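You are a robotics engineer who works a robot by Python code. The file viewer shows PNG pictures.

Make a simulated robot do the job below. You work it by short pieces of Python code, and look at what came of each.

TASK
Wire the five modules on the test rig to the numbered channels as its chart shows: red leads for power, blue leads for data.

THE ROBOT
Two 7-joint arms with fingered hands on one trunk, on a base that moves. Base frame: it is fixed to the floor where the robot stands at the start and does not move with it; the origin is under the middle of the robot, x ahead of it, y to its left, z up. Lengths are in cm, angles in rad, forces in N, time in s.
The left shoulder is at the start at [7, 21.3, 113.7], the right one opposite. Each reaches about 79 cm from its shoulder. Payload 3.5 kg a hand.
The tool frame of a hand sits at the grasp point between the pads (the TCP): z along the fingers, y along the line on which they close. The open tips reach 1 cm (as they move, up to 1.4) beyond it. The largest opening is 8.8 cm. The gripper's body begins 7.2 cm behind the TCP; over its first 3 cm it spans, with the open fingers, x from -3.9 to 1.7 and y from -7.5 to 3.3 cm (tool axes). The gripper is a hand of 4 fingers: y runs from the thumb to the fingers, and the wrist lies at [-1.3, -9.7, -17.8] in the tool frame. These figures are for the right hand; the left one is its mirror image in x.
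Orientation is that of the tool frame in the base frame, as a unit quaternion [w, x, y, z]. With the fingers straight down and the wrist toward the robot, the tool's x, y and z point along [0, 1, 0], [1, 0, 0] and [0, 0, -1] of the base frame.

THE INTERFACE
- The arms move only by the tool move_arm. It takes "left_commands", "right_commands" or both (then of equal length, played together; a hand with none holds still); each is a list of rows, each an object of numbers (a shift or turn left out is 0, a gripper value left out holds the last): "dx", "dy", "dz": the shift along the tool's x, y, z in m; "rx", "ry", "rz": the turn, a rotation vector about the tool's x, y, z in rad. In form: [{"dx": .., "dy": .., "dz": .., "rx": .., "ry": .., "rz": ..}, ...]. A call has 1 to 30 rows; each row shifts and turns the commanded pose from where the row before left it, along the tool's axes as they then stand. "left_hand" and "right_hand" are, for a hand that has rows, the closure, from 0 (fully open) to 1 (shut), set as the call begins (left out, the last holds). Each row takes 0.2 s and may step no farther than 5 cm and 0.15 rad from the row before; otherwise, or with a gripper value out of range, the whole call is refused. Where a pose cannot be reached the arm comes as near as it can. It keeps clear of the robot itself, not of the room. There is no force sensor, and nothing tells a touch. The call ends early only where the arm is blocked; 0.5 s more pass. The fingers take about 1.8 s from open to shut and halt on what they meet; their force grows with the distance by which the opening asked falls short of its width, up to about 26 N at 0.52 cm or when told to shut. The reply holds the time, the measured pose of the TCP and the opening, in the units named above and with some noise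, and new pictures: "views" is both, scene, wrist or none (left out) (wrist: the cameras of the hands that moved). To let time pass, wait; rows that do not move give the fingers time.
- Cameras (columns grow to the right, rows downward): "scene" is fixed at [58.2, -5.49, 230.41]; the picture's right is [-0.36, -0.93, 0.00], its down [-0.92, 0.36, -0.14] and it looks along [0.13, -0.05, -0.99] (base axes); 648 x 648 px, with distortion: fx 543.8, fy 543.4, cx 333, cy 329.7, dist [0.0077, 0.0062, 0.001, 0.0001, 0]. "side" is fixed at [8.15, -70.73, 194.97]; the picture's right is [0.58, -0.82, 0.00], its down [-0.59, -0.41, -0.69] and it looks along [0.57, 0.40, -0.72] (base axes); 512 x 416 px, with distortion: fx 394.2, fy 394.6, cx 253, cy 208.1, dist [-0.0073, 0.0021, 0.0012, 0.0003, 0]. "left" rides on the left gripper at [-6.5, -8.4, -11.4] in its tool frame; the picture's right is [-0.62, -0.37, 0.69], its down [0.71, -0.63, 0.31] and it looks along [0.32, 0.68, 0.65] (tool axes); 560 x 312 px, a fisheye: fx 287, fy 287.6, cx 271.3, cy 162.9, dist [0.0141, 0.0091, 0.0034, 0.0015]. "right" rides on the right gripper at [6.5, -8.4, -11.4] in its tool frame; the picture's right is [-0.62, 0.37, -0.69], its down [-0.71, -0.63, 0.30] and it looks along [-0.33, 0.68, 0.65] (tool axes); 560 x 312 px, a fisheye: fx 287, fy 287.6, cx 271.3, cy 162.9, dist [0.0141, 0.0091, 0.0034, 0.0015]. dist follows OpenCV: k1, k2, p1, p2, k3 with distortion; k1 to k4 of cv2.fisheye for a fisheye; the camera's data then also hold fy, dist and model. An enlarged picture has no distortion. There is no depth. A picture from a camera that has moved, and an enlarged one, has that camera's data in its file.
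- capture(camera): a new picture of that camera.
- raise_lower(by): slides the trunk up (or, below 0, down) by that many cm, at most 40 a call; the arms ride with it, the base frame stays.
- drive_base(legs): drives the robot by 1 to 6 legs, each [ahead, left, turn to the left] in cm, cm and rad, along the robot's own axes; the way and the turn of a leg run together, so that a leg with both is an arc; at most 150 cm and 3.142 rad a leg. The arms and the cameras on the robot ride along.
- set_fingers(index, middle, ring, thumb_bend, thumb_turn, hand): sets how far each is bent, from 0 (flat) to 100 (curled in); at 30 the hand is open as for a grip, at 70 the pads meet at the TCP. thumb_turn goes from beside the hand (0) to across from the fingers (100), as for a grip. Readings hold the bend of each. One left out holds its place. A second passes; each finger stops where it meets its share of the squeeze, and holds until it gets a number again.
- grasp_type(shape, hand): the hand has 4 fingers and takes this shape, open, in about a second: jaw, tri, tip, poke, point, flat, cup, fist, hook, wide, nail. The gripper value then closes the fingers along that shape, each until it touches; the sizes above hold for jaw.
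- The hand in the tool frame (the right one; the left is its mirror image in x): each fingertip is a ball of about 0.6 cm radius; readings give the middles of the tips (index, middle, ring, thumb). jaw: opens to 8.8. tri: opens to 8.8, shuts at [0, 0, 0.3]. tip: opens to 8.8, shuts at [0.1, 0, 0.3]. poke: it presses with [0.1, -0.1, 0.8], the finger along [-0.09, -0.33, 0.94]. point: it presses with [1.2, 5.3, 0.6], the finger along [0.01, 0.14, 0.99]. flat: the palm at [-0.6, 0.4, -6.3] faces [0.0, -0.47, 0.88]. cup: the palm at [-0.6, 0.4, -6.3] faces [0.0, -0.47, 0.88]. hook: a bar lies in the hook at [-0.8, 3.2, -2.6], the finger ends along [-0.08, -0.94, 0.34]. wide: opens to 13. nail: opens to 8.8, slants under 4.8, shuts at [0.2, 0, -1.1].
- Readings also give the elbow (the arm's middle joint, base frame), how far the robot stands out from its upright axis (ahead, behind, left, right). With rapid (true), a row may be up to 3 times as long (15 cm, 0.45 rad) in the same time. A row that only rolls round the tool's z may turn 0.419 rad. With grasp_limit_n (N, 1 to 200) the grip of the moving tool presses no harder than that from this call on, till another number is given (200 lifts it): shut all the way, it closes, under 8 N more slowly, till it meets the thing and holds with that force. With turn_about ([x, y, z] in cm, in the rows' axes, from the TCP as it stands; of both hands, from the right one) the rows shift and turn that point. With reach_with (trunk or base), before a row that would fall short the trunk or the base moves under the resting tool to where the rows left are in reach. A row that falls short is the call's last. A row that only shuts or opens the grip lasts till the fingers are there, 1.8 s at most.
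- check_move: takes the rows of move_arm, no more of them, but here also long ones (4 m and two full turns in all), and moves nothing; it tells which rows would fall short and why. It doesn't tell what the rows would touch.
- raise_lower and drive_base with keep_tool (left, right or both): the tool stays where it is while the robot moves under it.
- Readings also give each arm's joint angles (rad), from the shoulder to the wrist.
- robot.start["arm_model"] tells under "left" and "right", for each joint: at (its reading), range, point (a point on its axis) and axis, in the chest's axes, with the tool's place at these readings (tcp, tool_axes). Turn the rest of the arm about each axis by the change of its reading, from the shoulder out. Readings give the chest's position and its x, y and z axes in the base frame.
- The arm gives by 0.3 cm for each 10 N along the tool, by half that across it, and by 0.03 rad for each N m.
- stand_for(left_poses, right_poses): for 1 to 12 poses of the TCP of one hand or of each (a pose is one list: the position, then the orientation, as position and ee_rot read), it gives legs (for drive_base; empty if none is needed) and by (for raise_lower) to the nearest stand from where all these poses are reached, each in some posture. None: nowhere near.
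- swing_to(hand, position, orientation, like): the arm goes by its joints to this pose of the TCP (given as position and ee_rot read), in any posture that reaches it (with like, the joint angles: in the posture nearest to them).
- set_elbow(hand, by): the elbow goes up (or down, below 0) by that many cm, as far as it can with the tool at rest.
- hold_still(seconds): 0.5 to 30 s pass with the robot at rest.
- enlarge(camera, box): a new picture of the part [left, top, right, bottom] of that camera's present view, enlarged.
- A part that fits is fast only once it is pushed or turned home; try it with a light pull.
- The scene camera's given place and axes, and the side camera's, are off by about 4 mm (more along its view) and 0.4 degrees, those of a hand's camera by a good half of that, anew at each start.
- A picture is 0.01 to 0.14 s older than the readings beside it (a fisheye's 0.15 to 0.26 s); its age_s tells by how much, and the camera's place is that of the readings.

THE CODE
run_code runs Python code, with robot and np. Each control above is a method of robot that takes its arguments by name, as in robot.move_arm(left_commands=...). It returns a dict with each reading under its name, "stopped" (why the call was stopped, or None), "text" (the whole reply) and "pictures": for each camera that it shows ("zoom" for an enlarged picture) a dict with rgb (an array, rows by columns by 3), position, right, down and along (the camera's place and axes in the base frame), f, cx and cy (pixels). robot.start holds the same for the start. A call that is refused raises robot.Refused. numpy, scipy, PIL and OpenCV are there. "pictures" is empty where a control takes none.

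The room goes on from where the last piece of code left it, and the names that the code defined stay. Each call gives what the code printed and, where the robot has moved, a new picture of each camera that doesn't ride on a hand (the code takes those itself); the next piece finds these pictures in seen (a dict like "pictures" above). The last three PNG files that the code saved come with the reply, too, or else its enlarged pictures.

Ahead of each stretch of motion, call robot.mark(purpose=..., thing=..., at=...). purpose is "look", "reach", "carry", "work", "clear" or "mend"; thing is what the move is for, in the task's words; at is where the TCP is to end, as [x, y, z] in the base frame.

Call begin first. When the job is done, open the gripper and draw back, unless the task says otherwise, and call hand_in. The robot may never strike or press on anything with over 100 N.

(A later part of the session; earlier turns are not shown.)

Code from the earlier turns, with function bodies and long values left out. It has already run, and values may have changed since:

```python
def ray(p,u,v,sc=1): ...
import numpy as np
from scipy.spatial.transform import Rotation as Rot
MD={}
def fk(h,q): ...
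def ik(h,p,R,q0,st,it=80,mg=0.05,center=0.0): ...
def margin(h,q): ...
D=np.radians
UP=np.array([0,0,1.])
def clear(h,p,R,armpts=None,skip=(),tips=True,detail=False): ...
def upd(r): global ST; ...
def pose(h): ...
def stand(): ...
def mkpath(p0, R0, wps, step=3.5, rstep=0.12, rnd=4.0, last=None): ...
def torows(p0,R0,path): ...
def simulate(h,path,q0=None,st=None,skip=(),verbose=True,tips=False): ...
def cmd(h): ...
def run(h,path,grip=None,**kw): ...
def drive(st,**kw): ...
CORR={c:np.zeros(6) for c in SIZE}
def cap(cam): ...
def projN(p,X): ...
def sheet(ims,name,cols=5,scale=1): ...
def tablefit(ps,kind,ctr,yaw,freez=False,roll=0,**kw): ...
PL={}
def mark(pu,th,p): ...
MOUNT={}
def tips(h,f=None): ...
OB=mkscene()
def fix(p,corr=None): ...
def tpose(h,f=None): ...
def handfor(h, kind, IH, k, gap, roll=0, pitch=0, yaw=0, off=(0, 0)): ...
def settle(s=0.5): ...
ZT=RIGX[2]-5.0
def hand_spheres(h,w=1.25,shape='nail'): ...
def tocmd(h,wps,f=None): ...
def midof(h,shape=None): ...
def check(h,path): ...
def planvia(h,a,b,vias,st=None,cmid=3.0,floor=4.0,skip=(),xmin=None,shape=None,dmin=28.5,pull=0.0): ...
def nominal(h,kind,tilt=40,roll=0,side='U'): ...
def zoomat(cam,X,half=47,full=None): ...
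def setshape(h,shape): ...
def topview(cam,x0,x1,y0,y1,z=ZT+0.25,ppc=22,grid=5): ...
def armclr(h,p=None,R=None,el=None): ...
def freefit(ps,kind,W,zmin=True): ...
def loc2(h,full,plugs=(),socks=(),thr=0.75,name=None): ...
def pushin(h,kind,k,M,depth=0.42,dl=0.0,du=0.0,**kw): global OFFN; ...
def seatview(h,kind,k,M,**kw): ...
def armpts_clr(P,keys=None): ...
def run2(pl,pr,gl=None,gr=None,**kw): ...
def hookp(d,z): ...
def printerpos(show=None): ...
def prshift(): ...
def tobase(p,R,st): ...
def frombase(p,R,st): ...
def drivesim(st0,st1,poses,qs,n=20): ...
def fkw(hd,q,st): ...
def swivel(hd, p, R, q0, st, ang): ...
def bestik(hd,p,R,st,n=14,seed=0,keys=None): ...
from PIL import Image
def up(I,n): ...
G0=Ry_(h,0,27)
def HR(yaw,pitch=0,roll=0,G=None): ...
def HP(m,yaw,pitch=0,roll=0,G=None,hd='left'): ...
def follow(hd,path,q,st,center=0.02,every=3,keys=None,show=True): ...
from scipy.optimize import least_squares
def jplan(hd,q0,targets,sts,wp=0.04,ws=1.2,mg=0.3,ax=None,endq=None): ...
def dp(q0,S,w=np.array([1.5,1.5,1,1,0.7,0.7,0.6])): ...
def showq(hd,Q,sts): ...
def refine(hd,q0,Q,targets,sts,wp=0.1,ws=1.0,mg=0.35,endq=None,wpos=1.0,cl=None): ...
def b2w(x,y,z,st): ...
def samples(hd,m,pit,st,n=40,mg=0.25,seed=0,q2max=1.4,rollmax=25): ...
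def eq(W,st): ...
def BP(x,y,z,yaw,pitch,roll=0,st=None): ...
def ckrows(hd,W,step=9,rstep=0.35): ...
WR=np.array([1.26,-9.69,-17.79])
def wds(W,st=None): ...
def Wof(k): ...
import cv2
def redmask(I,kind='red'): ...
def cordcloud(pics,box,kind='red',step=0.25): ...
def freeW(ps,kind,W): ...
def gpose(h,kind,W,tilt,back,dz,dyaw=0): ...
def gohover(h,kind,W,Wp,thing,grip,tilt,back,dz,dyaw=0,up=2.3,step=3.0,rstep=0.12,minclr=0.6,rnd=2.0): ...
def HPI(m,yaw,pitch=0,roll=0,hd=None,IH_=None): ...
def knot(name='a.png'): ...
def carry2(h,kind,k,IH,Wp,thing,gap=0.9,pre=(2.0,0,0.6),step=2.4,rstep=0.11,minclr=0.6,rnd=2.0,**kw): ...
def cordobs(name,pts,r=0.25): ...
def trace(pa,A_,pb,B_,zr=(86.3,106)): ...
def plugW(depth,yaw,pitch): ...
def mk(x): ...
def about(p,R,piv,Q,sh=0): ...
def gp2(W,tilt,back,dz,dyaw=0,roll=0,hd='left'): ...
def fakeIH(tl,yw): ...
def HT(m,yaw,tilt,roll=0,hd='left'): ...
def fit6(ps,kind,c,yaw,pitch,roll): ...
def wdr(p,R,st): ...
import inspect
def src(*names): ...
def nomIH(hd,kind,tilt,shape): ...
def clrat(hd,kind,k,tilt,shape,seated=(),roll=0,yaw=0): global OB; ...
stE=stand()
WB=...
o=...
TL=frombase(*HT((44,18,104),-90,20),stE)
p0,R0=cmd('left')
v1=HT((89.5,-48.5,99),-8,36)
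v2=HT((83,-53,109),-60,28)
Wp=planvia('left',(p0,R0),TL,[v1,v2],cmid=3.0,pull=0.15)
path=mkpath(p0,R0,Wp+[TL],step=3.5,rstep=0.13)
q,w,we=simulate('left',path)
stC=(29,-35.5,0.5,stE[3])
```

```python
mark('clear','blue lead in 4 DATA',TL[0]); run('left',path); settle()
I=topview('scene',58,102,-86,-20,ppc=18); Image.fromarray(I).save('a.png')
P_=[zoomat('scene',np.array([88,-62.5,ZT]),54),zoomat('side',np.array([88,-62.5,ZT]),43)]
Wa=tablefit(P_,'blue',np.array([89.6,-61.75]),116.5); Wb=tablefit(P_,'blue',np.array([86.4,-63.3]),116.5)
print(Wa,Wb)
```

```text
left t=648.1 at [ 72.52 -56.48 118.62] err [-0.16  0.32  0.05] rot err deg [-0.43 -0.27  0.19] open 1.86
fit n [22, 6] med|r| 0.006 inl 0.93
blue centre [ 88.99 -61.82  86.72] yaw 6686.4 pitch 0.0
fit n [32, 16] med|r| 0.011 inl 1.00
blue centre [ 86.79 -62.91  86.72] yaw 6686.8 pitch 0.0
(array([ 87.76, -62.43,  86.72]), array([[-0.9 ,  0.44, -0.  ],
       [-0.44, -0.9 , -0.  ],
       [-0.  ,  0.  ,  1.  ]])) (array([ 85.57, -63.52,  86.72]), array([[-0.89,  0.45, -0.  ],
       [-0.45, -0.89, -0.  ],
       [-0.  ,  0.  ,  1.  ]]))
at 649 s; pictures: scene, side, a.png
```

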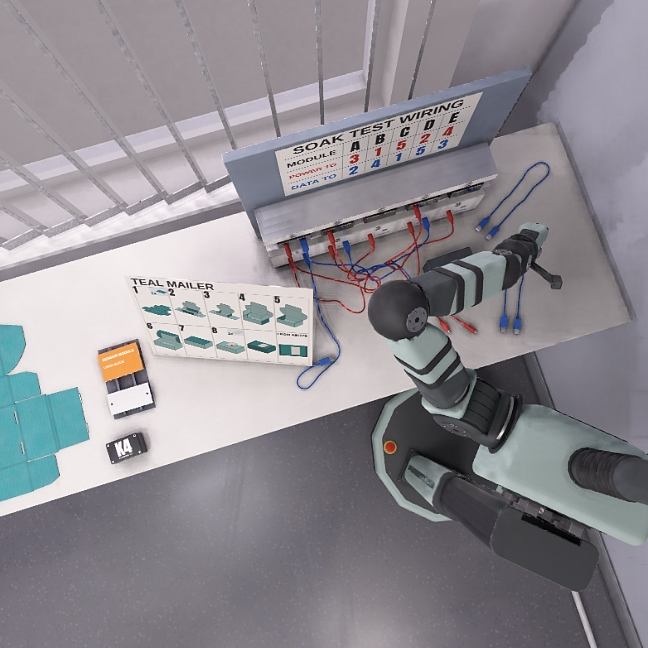

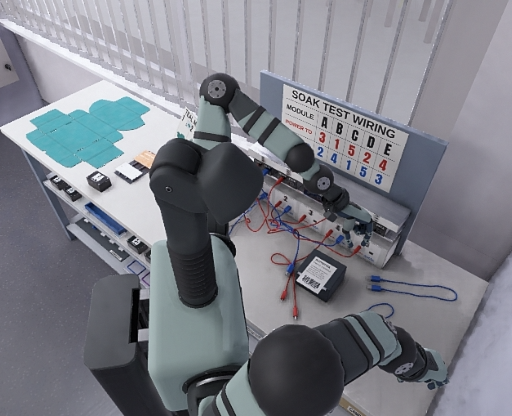

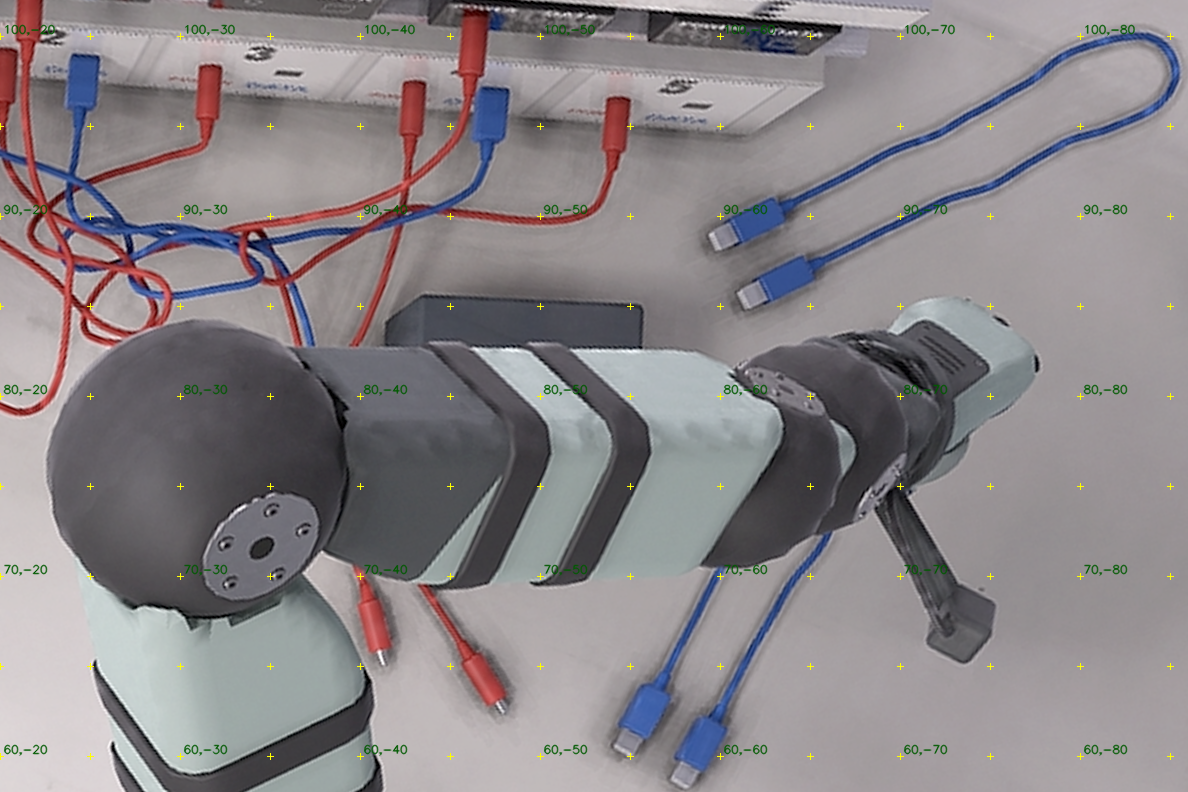

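```python
PL['b4a']=tablefit(P_,'blue',np.array([89.6,-61.75]),D(116.5)); PL['b4b']=tablefit(P_,'blue',np.array([86.4,-63.3]),D(116.5))
P5=[zoomat('scene',np.array([61.5,-57,ZT]),54)]
PL['b5a']=tablefit(P5,'blue',np.array([62.5,-55.6]),D(150)); PL['b5b']=tablefit(P5,'blue',np.array([60.7,-58.8]),D(150))
print(ST['left_elbow'],ST['left_joint angles'])
stC=(28.7,-35.5,0.5,stE[3])
drivesim(stand(),stC,{'left':cmd('left'),'right':cmd('right')},{'left':np.array(ST['left_joint angles']),'right':np.array(ST['right_joint angles'])})
ST['right_shape']='tip'; g,G=gp2(PL['b4b'],40,2.1,0.09,hd='right'); ST['right_shape']='jaw'
print(g,wdr(g,G,stC))
mark('reach','blue lead for 3 DATA',g); drive(stC); print(stand(),cmd('left')[0],cmd('right')[0],pose('right')[0])
```

```text
fit n [72, 74] med|r| 0.017 inl 0.95
blue centre [ 89.6  -61.75  86.72] yaw 116.5 pitch -0.0
fit n [72, 73] med|r| 0.015 inl 0.96
blue centre [ 86.37 -63.35  86.72] yaw 116.5 pitch -0.0
fit n [70] med|r| 0.012 inl 0.94
blue centre [ 62.47 -55.67  86.72] yaw 149.9 pitch -0.0
fit n [70] med|r| 0.011 inl 0.97
blue centre [ 60.67 -58.79  86.72] yaw 150.2 pitch -0.0
[67.75, -19.2, 149.57] [2.962, 0.74, 0.323, 2.354, 0.456, -0.012, -0.106]
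[(5.0, 'wall', 'right', 0.0), (6.9, 'base d-60', '', 0.35), (7.0, 'base d-60', '', 0.4), (7.0, 'base d-60', '', 0.3)]
[ 86.79 -64.19  87.  ] 56
stand [ 28.97 -35.19   0.52 127.9 ] wanted [ 28.7  -35.5    0.5  127.92] None
(28.97, -35.19, 0.515, 127.9) [ 58.09   2.   118.7 ] [ 74.08 -26.01 118.05] [ 74.08 -26.01 118.05]
at 652 s; pictures: scene, side, 2314_zoom.png
```

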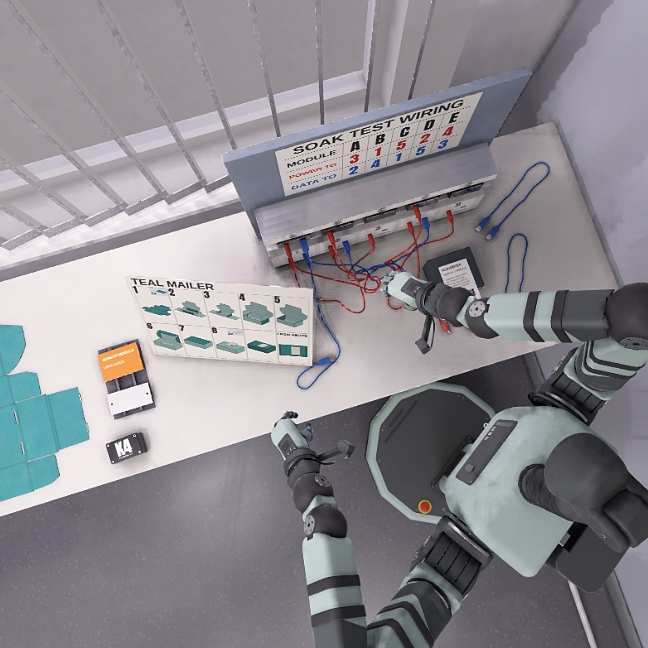

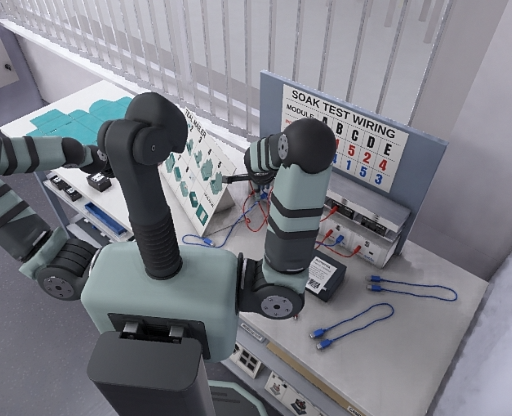

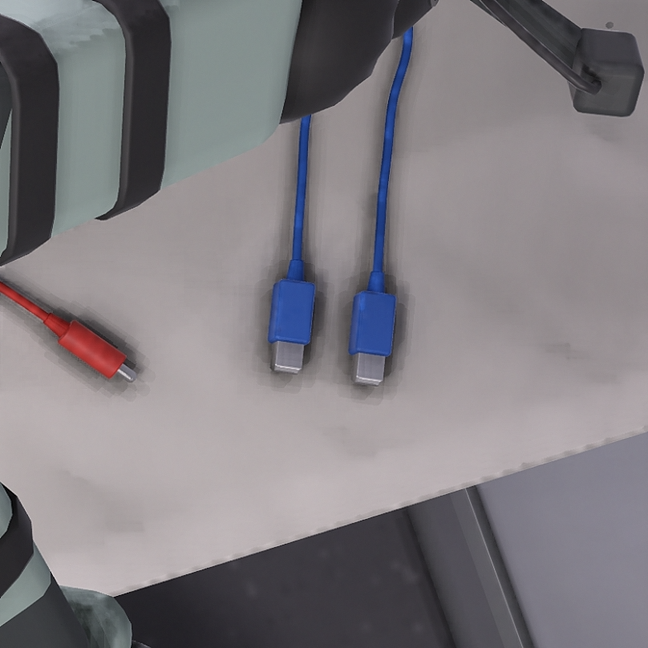

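```python
h='right'
setshape('right','tip'); print(ST['right_fingertips'],ST['right_opening'])
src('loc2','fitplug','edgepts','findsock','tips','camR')
print(CORR['right'],np.degrees(CORR['right'][3:]),np.degrees(CORR['left'][3:]))
f=cap('right'); Image.fromarray(up(f['rgb'],1400)).save('a.png')
```

```text
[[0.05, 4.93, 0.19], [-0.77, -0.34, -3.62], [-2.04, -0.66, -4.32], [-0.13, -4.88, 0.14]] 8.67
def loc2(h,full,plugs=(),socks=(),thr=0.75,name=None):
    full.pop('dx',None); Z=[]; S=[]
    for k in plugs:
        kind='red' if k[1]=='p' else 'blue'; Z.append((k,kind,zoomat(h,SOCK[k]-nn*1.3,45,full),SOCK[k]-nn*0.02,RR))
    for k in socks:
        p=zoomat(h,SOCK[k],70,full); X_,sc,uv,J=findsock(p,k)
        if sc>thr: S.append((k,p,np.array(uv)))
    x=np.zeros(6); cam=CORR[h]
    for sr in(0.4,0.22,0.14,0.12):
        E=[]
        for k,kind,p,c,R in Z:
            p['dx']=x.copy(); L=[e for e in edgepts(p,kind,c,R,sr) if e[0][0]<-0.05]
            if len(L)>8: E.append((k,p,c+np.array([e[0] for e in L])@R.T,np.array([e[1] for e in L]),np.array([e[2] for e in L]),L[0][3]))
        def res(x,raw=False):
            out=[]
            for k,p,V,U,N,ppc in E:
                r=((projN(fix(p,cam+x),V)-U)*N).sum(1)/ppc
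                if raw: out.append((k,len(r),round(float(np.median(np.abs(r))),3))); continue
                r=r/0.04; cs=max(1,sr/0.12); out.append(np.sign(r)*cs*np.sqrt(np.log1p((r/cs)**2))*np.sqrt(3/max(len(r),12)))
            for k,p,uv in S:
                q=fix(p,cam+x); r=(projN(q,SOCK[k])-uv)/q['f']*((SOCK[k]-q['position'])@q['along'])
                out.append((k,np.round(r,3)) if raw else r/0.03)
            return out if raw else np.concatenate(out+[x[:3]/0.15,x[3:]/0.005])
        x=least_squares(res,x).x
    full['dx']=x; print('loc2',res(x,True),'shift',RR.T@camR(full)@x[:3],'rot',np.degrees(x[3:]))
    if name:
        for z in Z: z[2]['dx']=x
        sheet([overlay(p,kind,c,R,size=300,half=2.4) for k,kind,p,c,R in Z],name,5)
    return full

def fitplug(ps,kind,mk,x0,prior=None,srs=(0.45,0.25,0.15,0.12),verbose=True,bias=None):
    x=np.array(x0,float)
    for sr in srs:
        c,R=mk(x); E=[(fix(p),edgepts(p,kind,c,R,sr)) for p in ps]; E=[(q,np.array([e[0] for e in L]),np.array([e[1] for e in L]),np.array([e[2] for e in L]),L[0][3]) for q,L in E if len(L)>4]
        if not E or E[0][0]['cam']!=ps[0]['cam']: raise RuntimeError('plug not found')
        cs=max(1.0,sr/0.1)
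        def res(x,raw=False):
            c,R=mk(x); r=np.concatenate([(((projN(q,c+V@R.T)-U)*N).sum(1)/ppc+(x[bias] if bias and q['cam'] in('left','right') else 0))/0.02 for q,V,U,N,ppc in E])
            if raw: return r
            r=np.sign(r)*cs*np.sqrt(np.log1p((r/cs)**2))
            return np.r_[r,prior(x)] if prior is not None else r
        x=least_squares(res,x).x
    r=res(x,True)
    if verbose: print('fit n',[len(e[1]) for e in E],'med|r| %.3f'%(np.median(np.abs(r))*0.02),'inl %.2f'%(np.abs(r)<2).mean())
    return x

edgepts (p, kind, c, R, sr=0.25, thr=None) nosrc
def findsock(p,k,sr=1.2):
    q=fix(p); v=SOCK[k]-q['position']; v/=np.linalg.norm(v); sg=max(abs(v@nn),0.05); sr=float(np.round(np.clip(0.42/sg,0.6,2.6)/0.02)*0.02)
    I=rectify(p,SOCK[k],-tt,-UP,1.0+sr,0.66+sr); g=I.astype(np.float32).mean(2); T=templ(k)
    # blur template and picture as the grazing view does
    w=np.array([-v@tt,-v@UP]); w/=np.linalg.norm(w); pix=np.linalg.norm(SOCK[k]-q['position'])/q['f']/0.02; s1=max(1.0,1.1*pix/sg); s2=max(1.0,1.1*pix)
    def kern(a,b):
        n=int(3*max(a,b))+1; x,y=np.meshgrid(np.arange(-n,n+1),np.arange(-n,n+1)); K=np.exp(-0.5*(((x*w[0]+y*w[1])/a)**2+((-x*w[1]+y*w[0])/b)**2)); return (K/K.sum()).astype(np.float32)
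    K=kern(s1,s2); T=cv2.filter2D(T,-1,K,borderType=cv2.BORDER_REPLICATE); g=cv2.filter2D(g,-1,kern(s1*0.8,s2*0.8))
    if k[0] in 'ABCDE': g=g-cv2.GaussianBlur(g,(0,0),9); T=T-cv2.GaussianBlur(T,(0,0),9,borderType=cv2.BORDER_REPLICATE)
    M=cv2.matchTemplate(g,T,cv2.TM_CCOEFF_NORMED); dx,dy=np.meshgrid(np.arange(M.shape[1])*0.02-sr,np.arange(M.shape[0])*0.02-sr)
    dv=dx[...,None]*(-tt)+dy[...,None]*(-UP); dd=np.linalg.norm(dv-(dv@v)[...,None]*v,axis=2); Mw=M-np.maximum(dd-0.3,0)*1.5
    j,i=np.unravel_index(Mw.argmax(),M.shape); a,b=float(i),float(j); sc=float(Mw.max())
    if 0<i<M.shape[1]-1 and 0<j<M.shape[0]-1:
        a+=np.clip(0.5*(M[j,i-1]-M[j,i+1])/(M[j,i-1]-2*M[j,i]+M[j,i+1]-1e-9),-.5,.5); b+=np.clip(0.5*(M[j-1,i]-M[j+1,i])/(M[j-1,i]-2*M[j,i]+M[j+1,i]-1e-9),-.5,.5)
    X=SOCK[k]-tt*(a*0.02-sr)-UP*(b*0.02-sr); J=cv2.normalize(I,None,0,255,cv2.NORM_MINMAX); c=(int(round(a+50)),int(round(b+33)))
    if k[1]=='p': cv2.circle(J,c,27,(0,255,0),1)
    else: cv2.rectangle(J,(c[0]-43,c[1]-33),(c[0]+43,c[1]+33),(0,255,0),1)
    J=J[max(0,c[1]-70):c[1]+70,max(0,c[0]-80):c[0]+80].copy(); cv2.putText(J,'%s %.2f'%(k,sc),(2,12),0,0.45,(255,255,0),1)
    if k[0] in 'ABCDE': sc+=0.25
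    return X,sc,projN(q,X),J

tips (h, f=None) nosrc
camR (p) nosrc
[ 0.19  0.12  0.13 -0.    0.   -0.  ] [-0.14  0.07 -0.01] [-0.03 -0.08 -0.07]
at 653 s; pictures: scene, side, a.png
```

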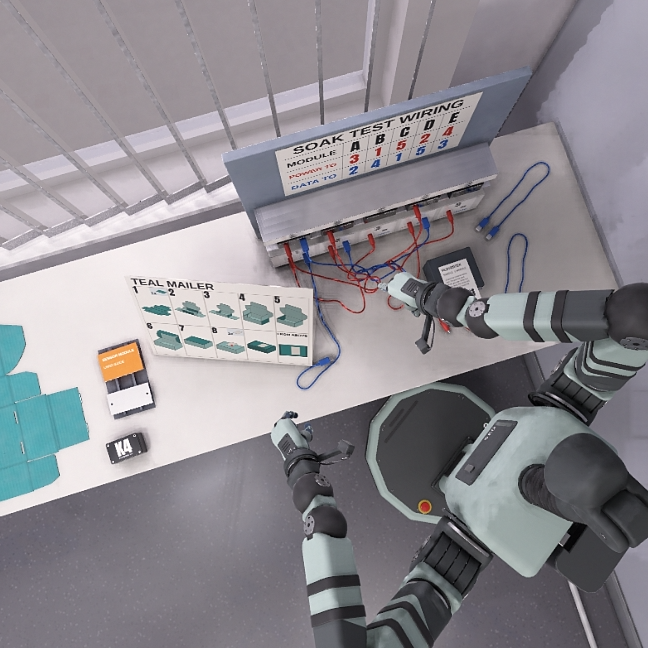

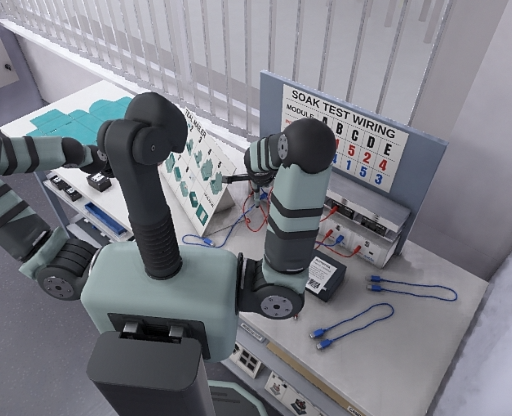

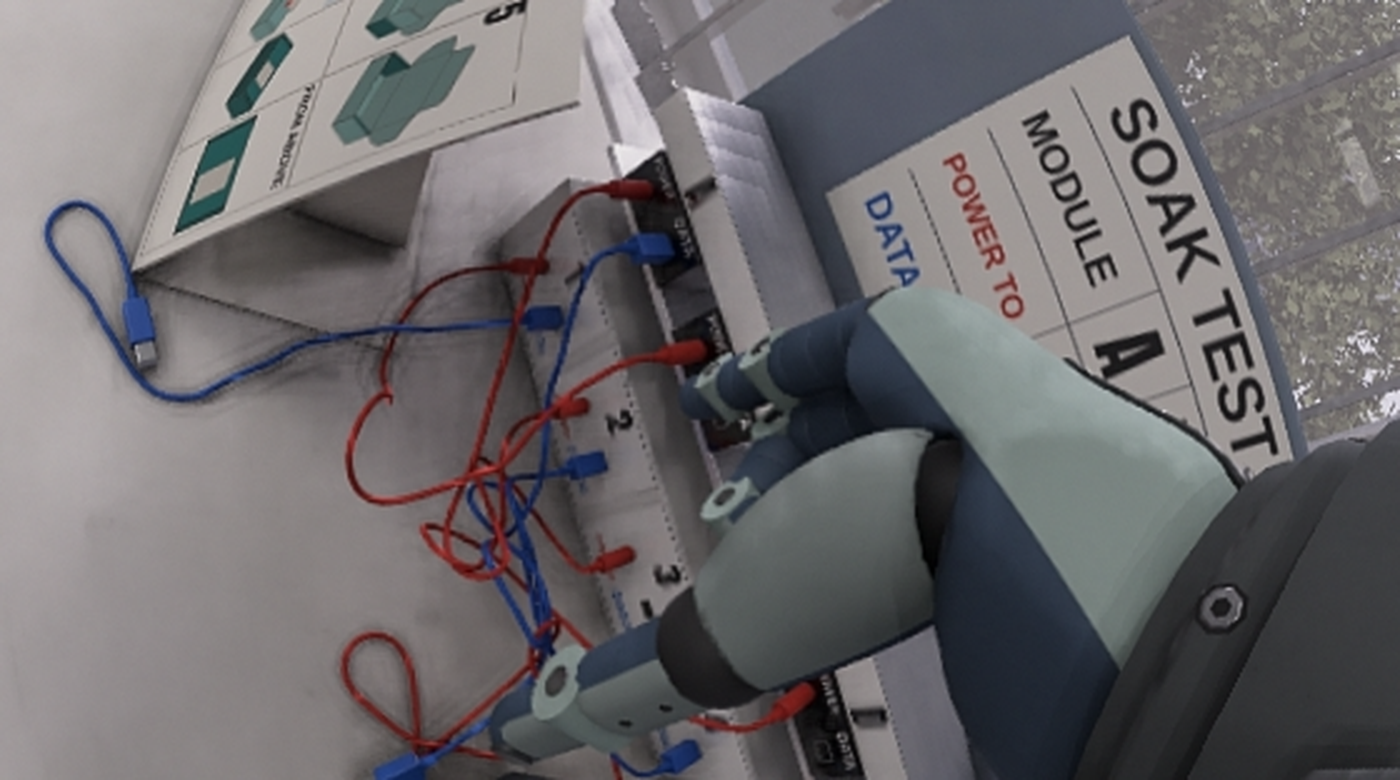

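```python
f=cap('right'); f=loc2('right',f,plugs=['Ap','Ad','Bp','1d','2d','3p','Dp','4d'],name='a.png'); print(f['dx'][:3],np.degrees(f['dx'][3:]))
print(tpose('right')[0]-pose('right')[0])
def tipview(hd):
    f=cap(hd); out=[]
    for T in tips(hd,f):
        z=zoomat(hd,T,35,f); q=fix(z); u=projN(q,T); ppc=z['f']/((T-q['position'])@q['along']); I=np.ascontiguousarray((255*(z['rgb']/255.)**0.6).astype(np.uint8))
        v=T-q['position']; v/=np.linalg.norm(v); a=np.cross(v,UP); a/=np.linalg.norm(a); b=np.cross(v,a)
        for th in np.arange(0,6.28,0.2):
            w=projN(q,T+0.6*(np.cos(th)*a+np.sin(th)*b)); cv2.circle(I,(int(w[0]),int(w[1])),1,(255,255,0),-1)
        out.append(I)
    return out
sheet(tipview('right')+tipview('left'),'b.png',2)
```

```text
loc2 [('Ap', 60, 0.026), ('Ad', 77, 0.02), ('Bp', 65, 0.021), ('1d', 64, 0.018), ('2d', 63, 0.017), ('3p', 63, 0.019), ('Dp', 69, 0.023), ('4d', 70, 0.017)] shift [-0.12 -0.07  0.14] rot [-0.27  0.12  0.01]
[ 0.04  0.04 -0.19] [-0.27  0.12  0.01]
[-0.08  0.16 -0.07]
at 653 s; pictures: a.png, b.png
```

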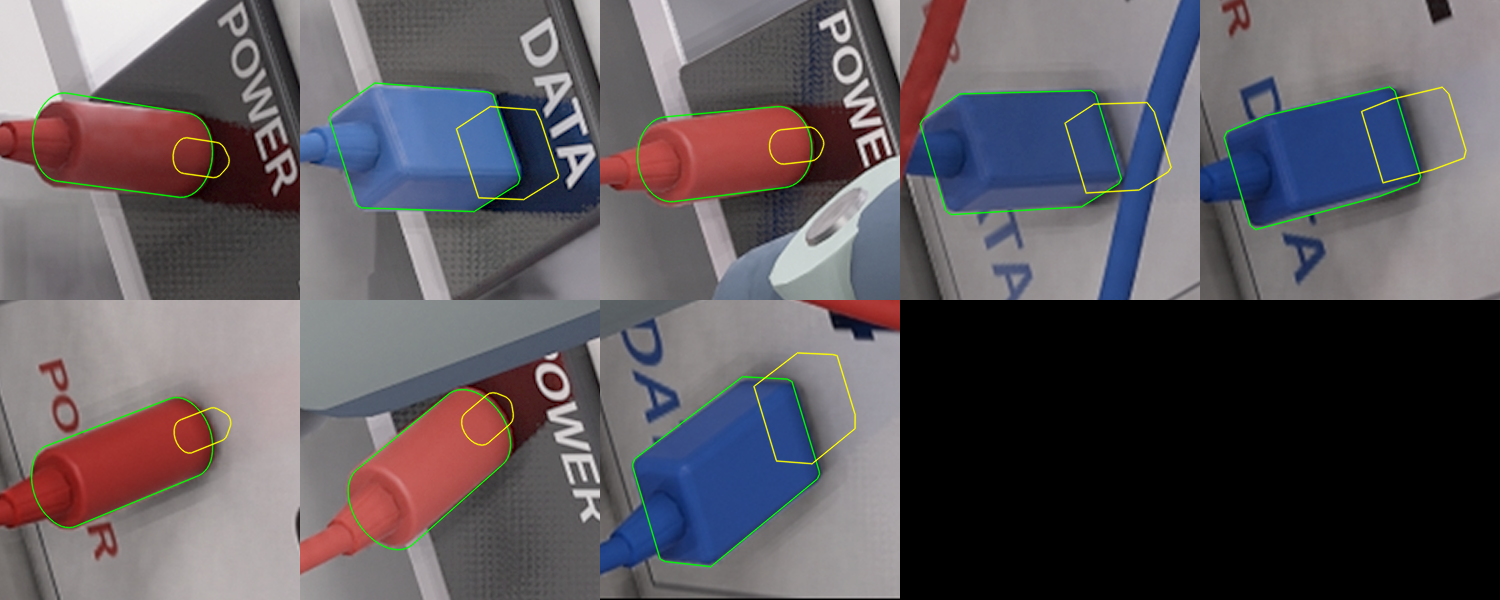

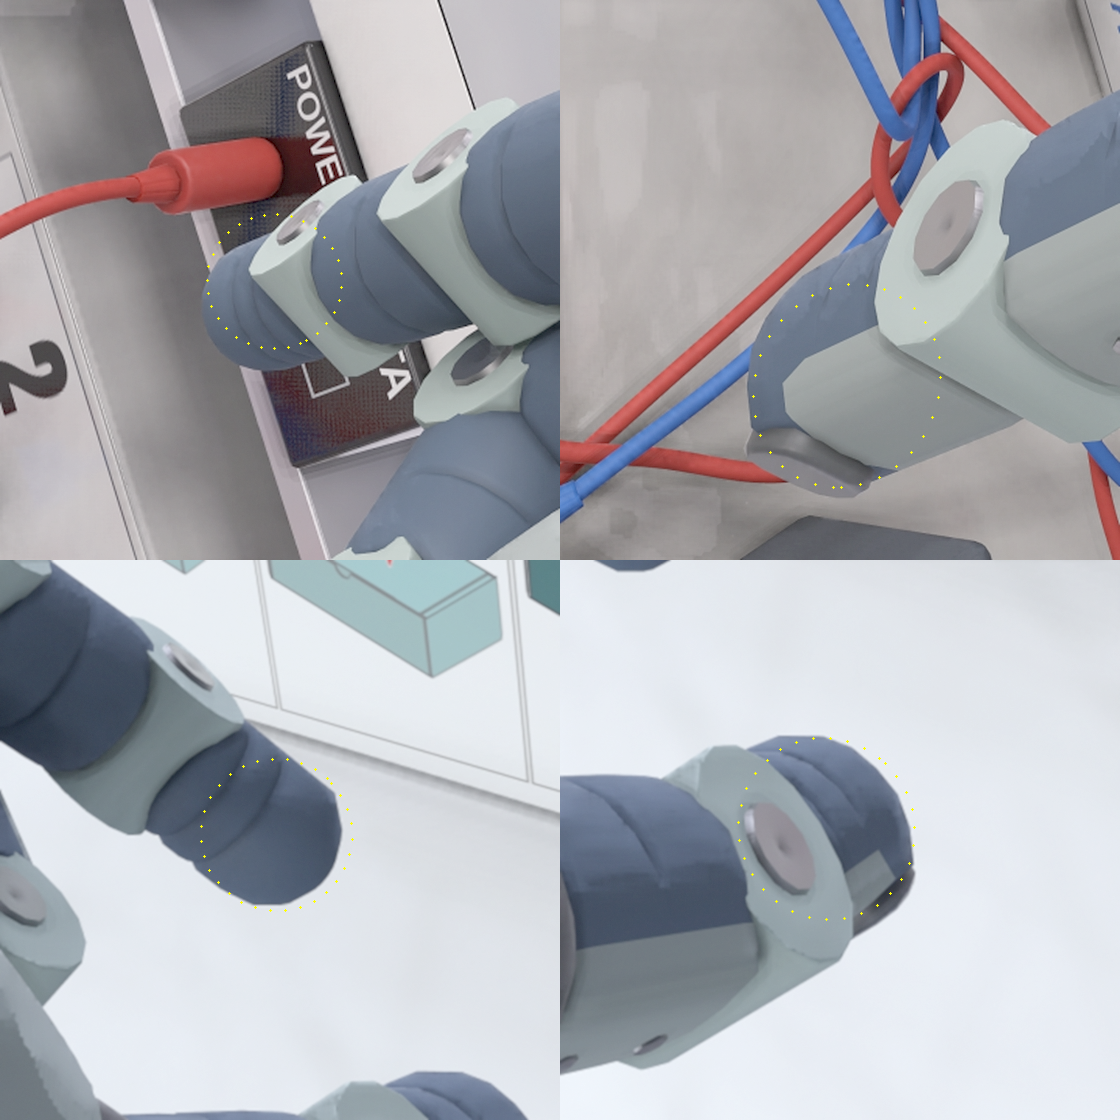

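```python
def toolcam(hd,corr=None):
    c=CORR[hd] if corr is None else corr; p,R=MOUNT[hd]; return p+R@c[:3],R@Rot.from_rotvec(c[3:]).as_matrix()
MX=np.array([-1,1,1.])
def virt(hd,X,half=1.6,n=320,f=None,corr=None):
    # patch round tool point X (given for the LEFT hand), rectified on a plane square to the nominal left view
    f=f or cap(hd); pt,Rt=tpose(hd,f); m=MX if hd=='right' else np.ones(3)
    pc,Rc=MOUNT['left']; v=X-pc; ds=np.linalg.norm(v); v/=ds; a=Rc[:,0]-v*(v@Rc[:,0]); a/=np.linalg.norm(a); b=np.cross(v,a)
    z=zoomat(hd,pt+Rt@(X*m),min(150,max(47,half/ds*287*1.35)),f); pt,Rt=tpose(hd,z) if False else (pt,Rt)
    g=np.linspace(-half,half,n); P=X+g[None,:,None]*a+g[:,None,None]*b; P=pt+(P*m).reshape(-1,3)@Rt.T
    u=projN(fix(z,corr),P).reshape(n,n,2).astype(np.float32); return cv2.remap(z['rgb'],u[...,0],u[...,1],cv2.INTER_CUBIC),a,b
fl=cap('left'); fr=cap('right')
sheet([up(fl['rgb'],1100),up(fr['rgb'][:,::-1].copy(),1100)],'a.png',1)
print(MOUNT)
```

```text
{'left': (array([ -6.5,  -8.4, -11.4]), array([[-0.62,  0.71,  0.32],
       [-0.37, -0.63,  0.68],
       [ 0.69,  0.3 ,  0.65]])), 'right': (array([  6.5,  -8.4, -11.4]), array([[-0.62, -0.71, -0.32],
       [ 0.37, -0.63,  0.68],
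       [-0.69,  0.3 ,  0.65]]))}
at 653 s; pictures: a.png
```

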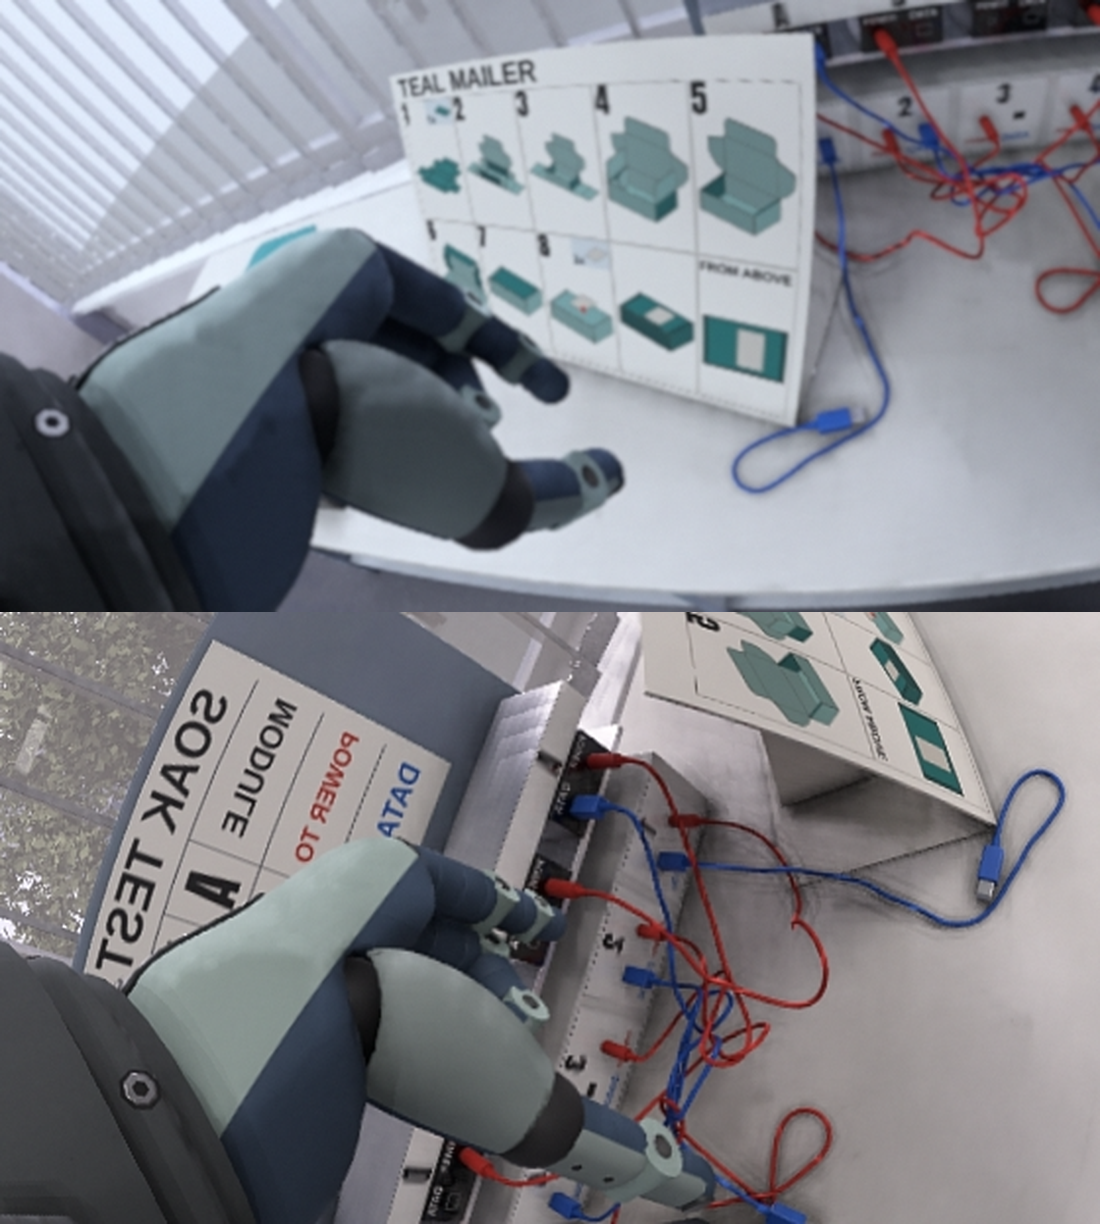

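```python
ptl,Rtl=tpose('left',fl); S=hand_spheres('left',1.6,'tip')[:-7]
def feat(uv):
    o,d=ray(fix(fl),uv[0]*560/1100,uv[1]*560/1100); o=Rtl.T@(o-ptl); d=Rtl.T@d; d/=np.linalg.norm(d)
    t=(S[:,:3]-o)@d; dist=np.linalg.norm(o+t[:,None]*d-S[:,:3],axis=1)-S[:,3]; 
    tt_=t-np.sqrt(np.maximum(S[:,3]**2-(dist+S[:,3])**2,0)); ok=dist<max(dist.min()+0.15,0); ti=tt_[ok].min(); return o+ti*d,ti
FE=[(78,387),(172,532),(365,238),(305,348),(312,540),(215,290),(322,460)]
FX=[feat(u) for u in FE]; print([(np.round(a,1),round(b,1)) for a,b in FX])
A=[];B=[]
for X,t in FX:
    A.append(virt('left',X,t*0.11,260,fl)[0]); B.append(virt('right',X,t*0.11,260,fr)[0])
g_=lambda I:(255*(I/255.)**0.6).astype(np.uint8)
sheet([g_(i) for i in A+B],'a.png',7)
```

```text
[(array([ -1.8,  -4.1, -11.5]), np.float64(6.2)), (array([ -1.9,  -5.6, -10.4]), np.float64(5.4)), (array([-1.6,  2.2, -6.8]), np.float64(12.5)), (array([-1.5, -1.9, -8.5]), np.float64(8.6)), (array([ 0.5, -3.9, -7.8]), np.float64(8.9)), (array([ -1.4,  -1.3, -10. ]), np.float64(8.7)), (array([-1. , -3.6, -8.2]), np.float64(7.9))]
at 653 s; pictures: a.png
```

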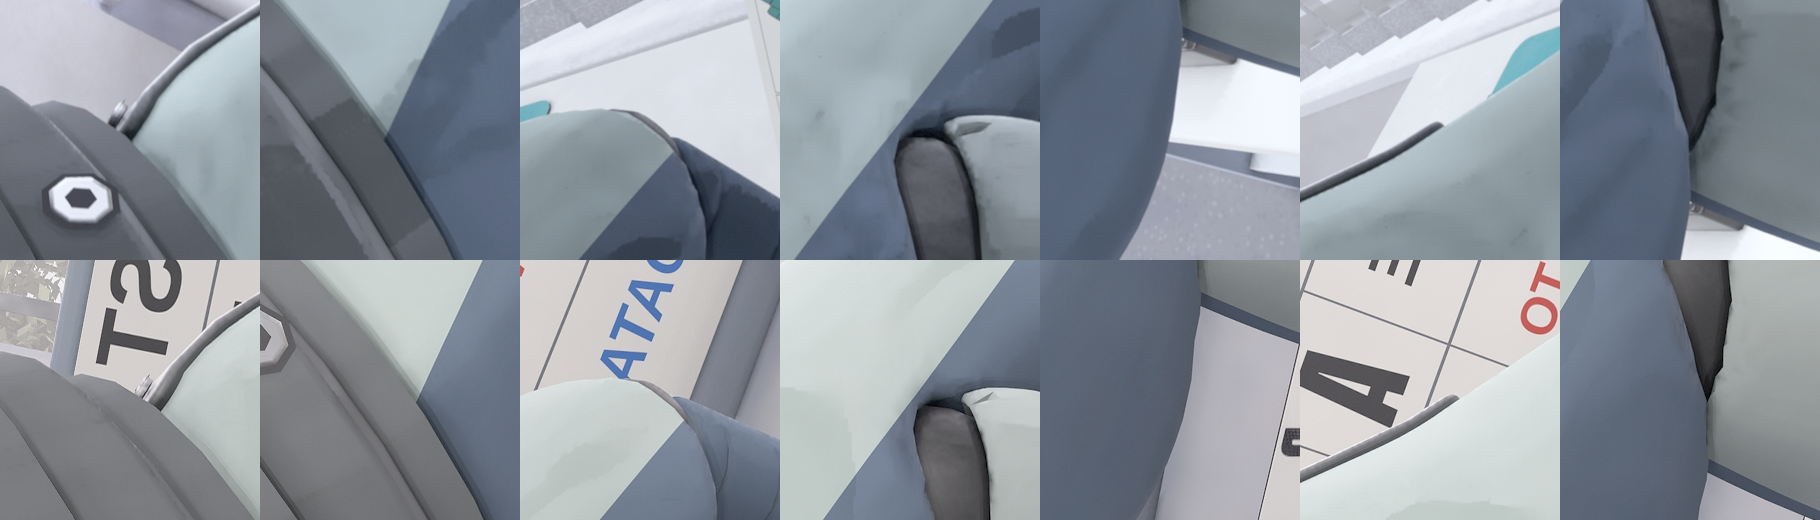

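```python
COR=[(0,(132,138),(160,150)),(1,(126,139),(159,142)),(2,(156,153),(166,156)),(3,(165,128),(184,140)),(5,(144,125),(159,138))]
def basis(X):
    pc,Rc=MOUNT['left']; v=X-pc; v=v/np.linalg.norm(v); a=Rc[:,0]-v*(v@Rc[:,0]); a/=np.linalg.norm(a); return a,np.cross(v,a)
C0r=CORR['right'].copy(); OBS=[]
def addobs(X,half,n,ul,ur,shift=np.zeros(3),w=0.025):
    a,b=basis(X); s=2*half/(n-1); XL=X+(ul[0]*s-half)*a+(ul[1]*s-half)*b; XR=X+shift+(ur[0]*s-half)*a+(ur[1]*s-half)*b
    p,R=toolcam('right'); d=R.T@(XR*MX-p); OBS.append(((XL+shift)*MX,d/np.linalg.norm(d),w))
for i,ul,ur in COR: addobs(FX[i][0],FX[i][1]*0.11,260,ul,ur)
def solvecam():
    def res(c):
        p,R=toolcam('right',c); r=[]
        for X,d,w in OBS: v=R.T@(X-p); r.append((v-d*(v@d))/w)
        return np.r_[np.concatenate(r),c[:3]/0.3,(c[3:]-C0r[3:])/0.003]
    s=least_squares(res,C0r); print(s.x[:3],np.degrees(s.x[3:]),np.round(s.fun[:-6].reshape(-1,3),1)); return s.x
CORR['right']=solvecam()
W=PL['b4b']; c_,R_=PL['b4a']; OB['twin']=('b',c_-R_[:,0]*1.0,R_,np.array([2.4,0.79,0.59]))
g,G=gpose(h,'blue',W,40,2.1,0.09); print(clear(h,g,G,detail=True,tips=False),clear(h,g,G,detail=True,tips=True))
Wp=[HT((84,-57,102),117,30,hd='right')]
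path=mkpath(*cmd(h),tocmd(h,Wp+[(g+UP*4.8,G),(g+UP*2.3,G)]),step=3.2,rstep=0.12,rnd=3); simulate(h,path); print(check(h,path+[(g,G)]))
```

```text
[0.28 0.04 0.03] [-0.27  0.05 -0.04] [[ 0.1 -0.1 -0.1]
 [ 0.1  0.5 -0.3]
 [-0.1  1.6  0.3]
 [ 0.6 -1.  -0.2]
 [-0.5 -0.9  0.3]]
{'table': 1.0, 'rig': 4.1, 'twin': 0.7} {'table': 0.0, 'rig': 4.1, 'twin': -0.0}
right 18 rows; worst clr (3.0, 'twin', 17) min margin 0.10 max err 0.00 q [ 0.75  1.35  1.15  0.82 -0.78 -0.91 -0.55] elbow [ 64.08 -72.13 120.57]
right hand would fall short: row 18, 19 (row 18: joint 1 at its end (1 is at the shoulder); short by 0.9 cm and 0.0 rad; another posture of the arm reaches the last pose; with reach_with the robot looks for a place from which the rows are in reach)
at 653 s; pictures: scene, side
```

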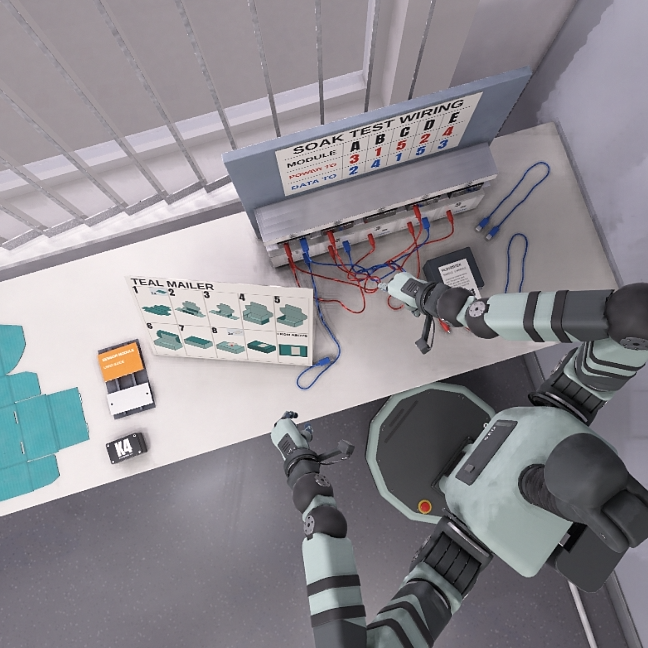

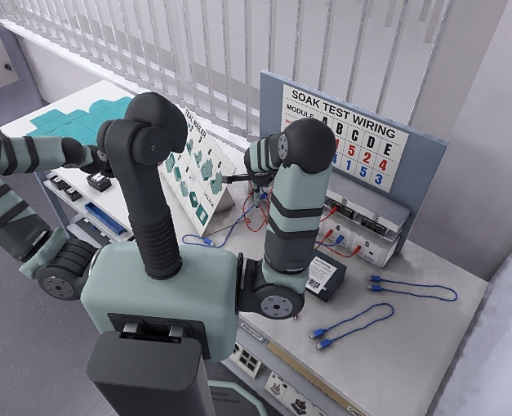

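```python
IH=nominal(h,'blue',40); IH=(midof(h)+IH[1][:,0]*2.1,IH[1])
t3=handfor(h,'blue',IH,'3d',0.9); s3=handfor(h,'blue',IH,'3d',-2.1)
seq=[HT((84,-57,102),117,30,hd='right'),(g+UP*4.8,G),(g,G),(g+UP*3,G),HPI((86,-60,96),70),HPI((86,-50,99),20),HPI((87,-41,95),0),t3,s3]
for dz in(0,4,8,12,15):
    for nseq in (3,len(seq)):
        print(dz,nseq,ckrows(h,[(p+UP*dz,R) for p,R in seq[:nseq]],step=6,rstep=0.25))
```

```text
0 3 (11, 'right hand would fall short: row 10, 11 (row 10: joint 1 at its end (1 is at the shoulder); short by 1.3 cm and 0.0 rad; another posture of the arm reaches the last pose; with reach_with the robot looks for a place from which the rows are in reach)')
0 9 (21, 'right hand would fall short: row 17, 18, 19, 20, 21 (row 17: joint 1 at its end (1 is at the shoulder); short by 3.7 cm and 0.175 rad; another posture of the arm reaches the last pose; with reach_with the robot looks for a place from which the rows are in reach)')
4 3 (11, 'every row is in reach')
4 9 (21, 'right hand would fall short: row 16, 17, 18, 19, 20, 21 (row 16: joint 1, 5 at its end (1 is at the shoulder); short by 2.7 cm and 0.227 rad; another posture of the arm reaches the last pose; with reach_with the robot looks for a place from which the rows are in reach)')
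8 3 (10, 'every row is in reach')
8 9 (20, 'every row is in reach')
12 3 (10, 'every row is in reach')
12 9 (20, 'right hand would fall short: row 15, 16, 17, 18, 19, 20 (row 15: joint 5 at its end (1 is at the shoulder); short by 3.1 cm and 0.262 rad; another posture of the arm reaches the last pose; with reach_with the robot looks for a place from which the rows are in reach)')
15 3 (10, 'every row is in reach')
15 9 (20, 'right hand would fall short: row 14, 15, 16, 17, 18, 19, 20 (row 14: joint 5 at its end (1 is at the shoulder); short by 0.6 cm and 0.052 rad; another posture of the arm reaches the last pose; with reach_with the robot looks for a place from which the rows are in reach)')
at 653 s; pictures: scene, side
```

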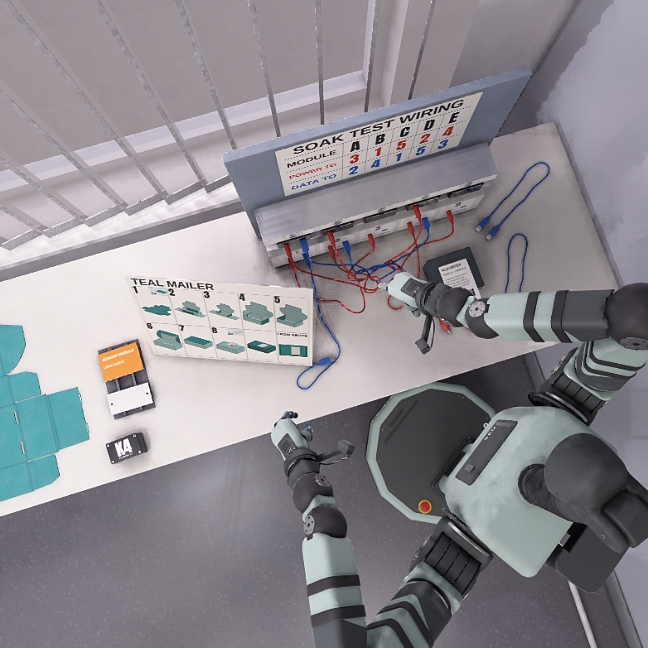

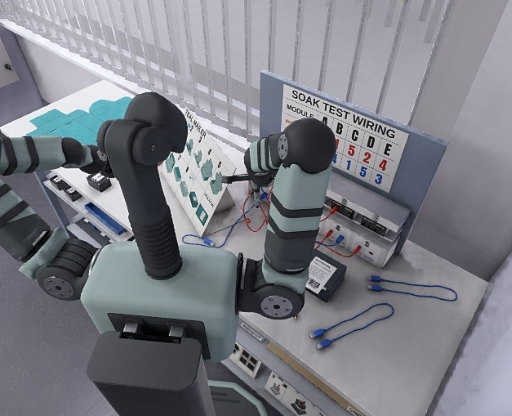

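```python
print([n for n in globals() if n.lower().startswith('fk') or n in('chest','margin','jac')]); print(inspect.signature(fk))
print(MD['right'].keys())
r=robot.check_move(right_commands=torows(*cmd(h),mkpath(*cmd(h),[(p+UP*8,R) for p,R in seq],step=6,rstep=0.25,rnd=4))); print(r['text'][:600], r.keys())
o=fk('right',np.array(ST['right_joint angles']),stand()); print([np.shape(a) for a in o]); print(o[0])
```

```text
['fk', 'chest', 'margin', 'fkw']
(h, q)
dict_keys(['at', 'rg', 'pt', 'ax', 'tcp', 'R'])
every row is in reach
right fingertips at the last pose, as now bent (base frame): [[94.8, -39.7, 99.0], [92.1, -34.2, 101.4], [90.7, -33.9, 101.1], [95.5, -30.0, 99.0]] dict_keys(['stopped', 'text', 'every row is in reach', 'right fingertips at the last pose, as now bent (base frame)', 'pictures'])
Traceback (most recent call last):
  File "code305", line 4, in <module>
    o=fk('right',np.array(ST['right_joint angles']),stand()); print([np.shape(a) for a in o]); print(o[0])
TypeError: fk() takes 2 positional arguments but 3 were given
at 653 s; pictures: scene, side
```

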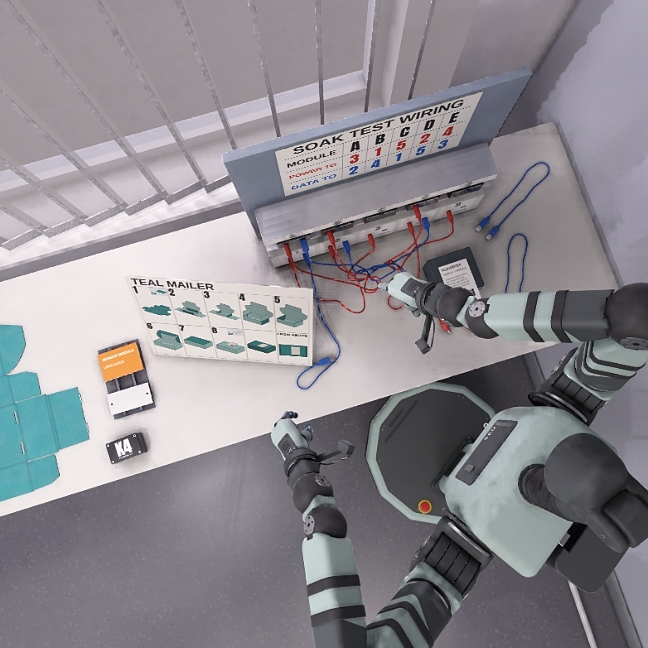

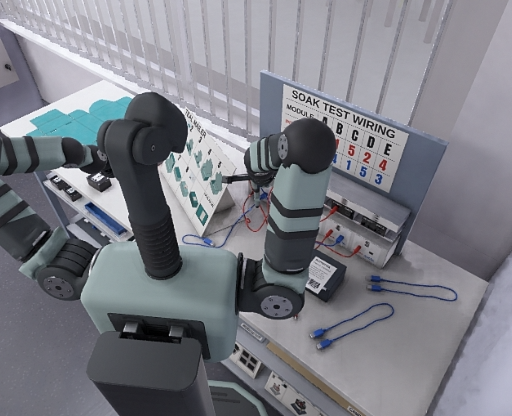

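```python
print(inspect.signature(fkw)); o=fkw('right',np.array(ST['right_joint angles']),stand()); print([np.shape(a) for a in o])
def family(hd,P,st,n=40):
    rg=MD[hd]['rg']; rng=np.random.default_rng(1); out=[]
    for i in range(n):
        q0=rg[:,0]+(rg[:,1]-rg[:,0])*rng.uniform(0.05,0.95,7); q0[0]=rng.uniform(0,2.9); q0[1]=rng.uniform(-0.3,2)
        q,ep,er,A=ik(hd,*P,q0,st,it=50,mg=0.01)
        if ep<0.1 and er<0.01: out.append((q,A[3]))
    out.sort(key=lambda x:x[0][2]); last=-9
    for q,e in out:
        if q[2]-last>0.3: print('    ',np.round(q,2),np.round(e),'m %.2f'%np.min(margin(hd,q))); last=q[2]
st8=stand()[:3]+(119.9,)
for P in [seq[2],seq[4],seq[5],seq[6],seq[8]]:
    print(np.round(P[0],1),wdr(*P,st8)); family('right',P,st8)
```

```text
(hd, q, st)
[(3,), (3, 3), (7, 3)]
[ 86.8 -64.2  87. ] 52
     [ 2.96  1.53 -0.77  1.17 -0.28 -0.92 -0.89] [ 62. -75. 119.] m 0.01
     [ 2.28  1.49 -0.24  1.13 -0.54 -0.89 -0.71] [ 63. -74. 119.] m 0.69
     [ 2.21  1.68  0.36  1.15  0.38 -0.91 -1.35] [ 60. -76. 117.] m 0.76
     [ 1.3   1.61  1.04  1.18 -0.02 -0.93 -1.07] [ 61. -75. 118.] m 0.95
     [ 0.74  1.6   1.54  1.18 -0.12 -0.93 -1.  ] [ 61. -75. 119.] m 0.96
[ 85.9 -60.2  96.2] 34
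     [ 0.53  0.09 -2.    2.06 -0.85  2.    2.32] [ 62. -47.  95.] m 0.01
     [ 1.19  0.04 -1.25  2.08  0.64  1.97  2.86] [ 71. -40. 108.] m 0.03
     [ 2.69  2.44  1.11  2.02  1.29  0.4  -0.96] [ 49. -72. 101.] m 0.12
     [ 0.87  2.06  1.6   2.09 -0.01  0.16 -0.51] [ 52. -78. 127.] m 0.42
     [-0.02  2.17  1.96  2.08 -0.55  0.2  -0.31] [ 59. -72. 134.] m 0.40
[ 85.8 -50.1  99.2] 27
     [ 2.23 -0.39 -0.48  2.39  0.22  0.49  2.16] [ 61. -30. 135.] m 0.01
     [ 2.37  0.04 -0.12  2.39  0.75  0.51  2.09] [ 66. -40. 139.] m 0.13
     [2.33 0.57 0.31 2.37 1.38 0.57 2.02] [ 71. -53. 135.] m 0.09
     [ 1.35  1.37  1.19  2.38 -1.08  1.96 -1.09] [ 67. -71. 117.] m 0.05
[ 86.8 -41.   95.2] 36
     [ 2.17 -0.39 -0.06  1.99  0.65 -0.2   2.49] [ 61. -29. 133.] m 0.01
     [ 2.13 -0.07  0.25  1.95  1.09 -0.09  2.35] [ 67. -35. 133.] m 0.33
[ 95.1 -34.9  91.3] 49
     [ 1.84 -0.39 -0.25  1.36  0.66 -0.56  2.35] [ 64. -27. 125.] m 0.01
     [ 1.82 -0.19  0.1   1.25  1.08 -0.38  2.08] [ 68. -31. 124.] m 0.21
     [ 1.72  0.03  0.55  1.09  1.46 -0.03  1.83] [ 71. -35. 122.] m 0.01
at 653 s; pictures: none, as the robot has not moved
```

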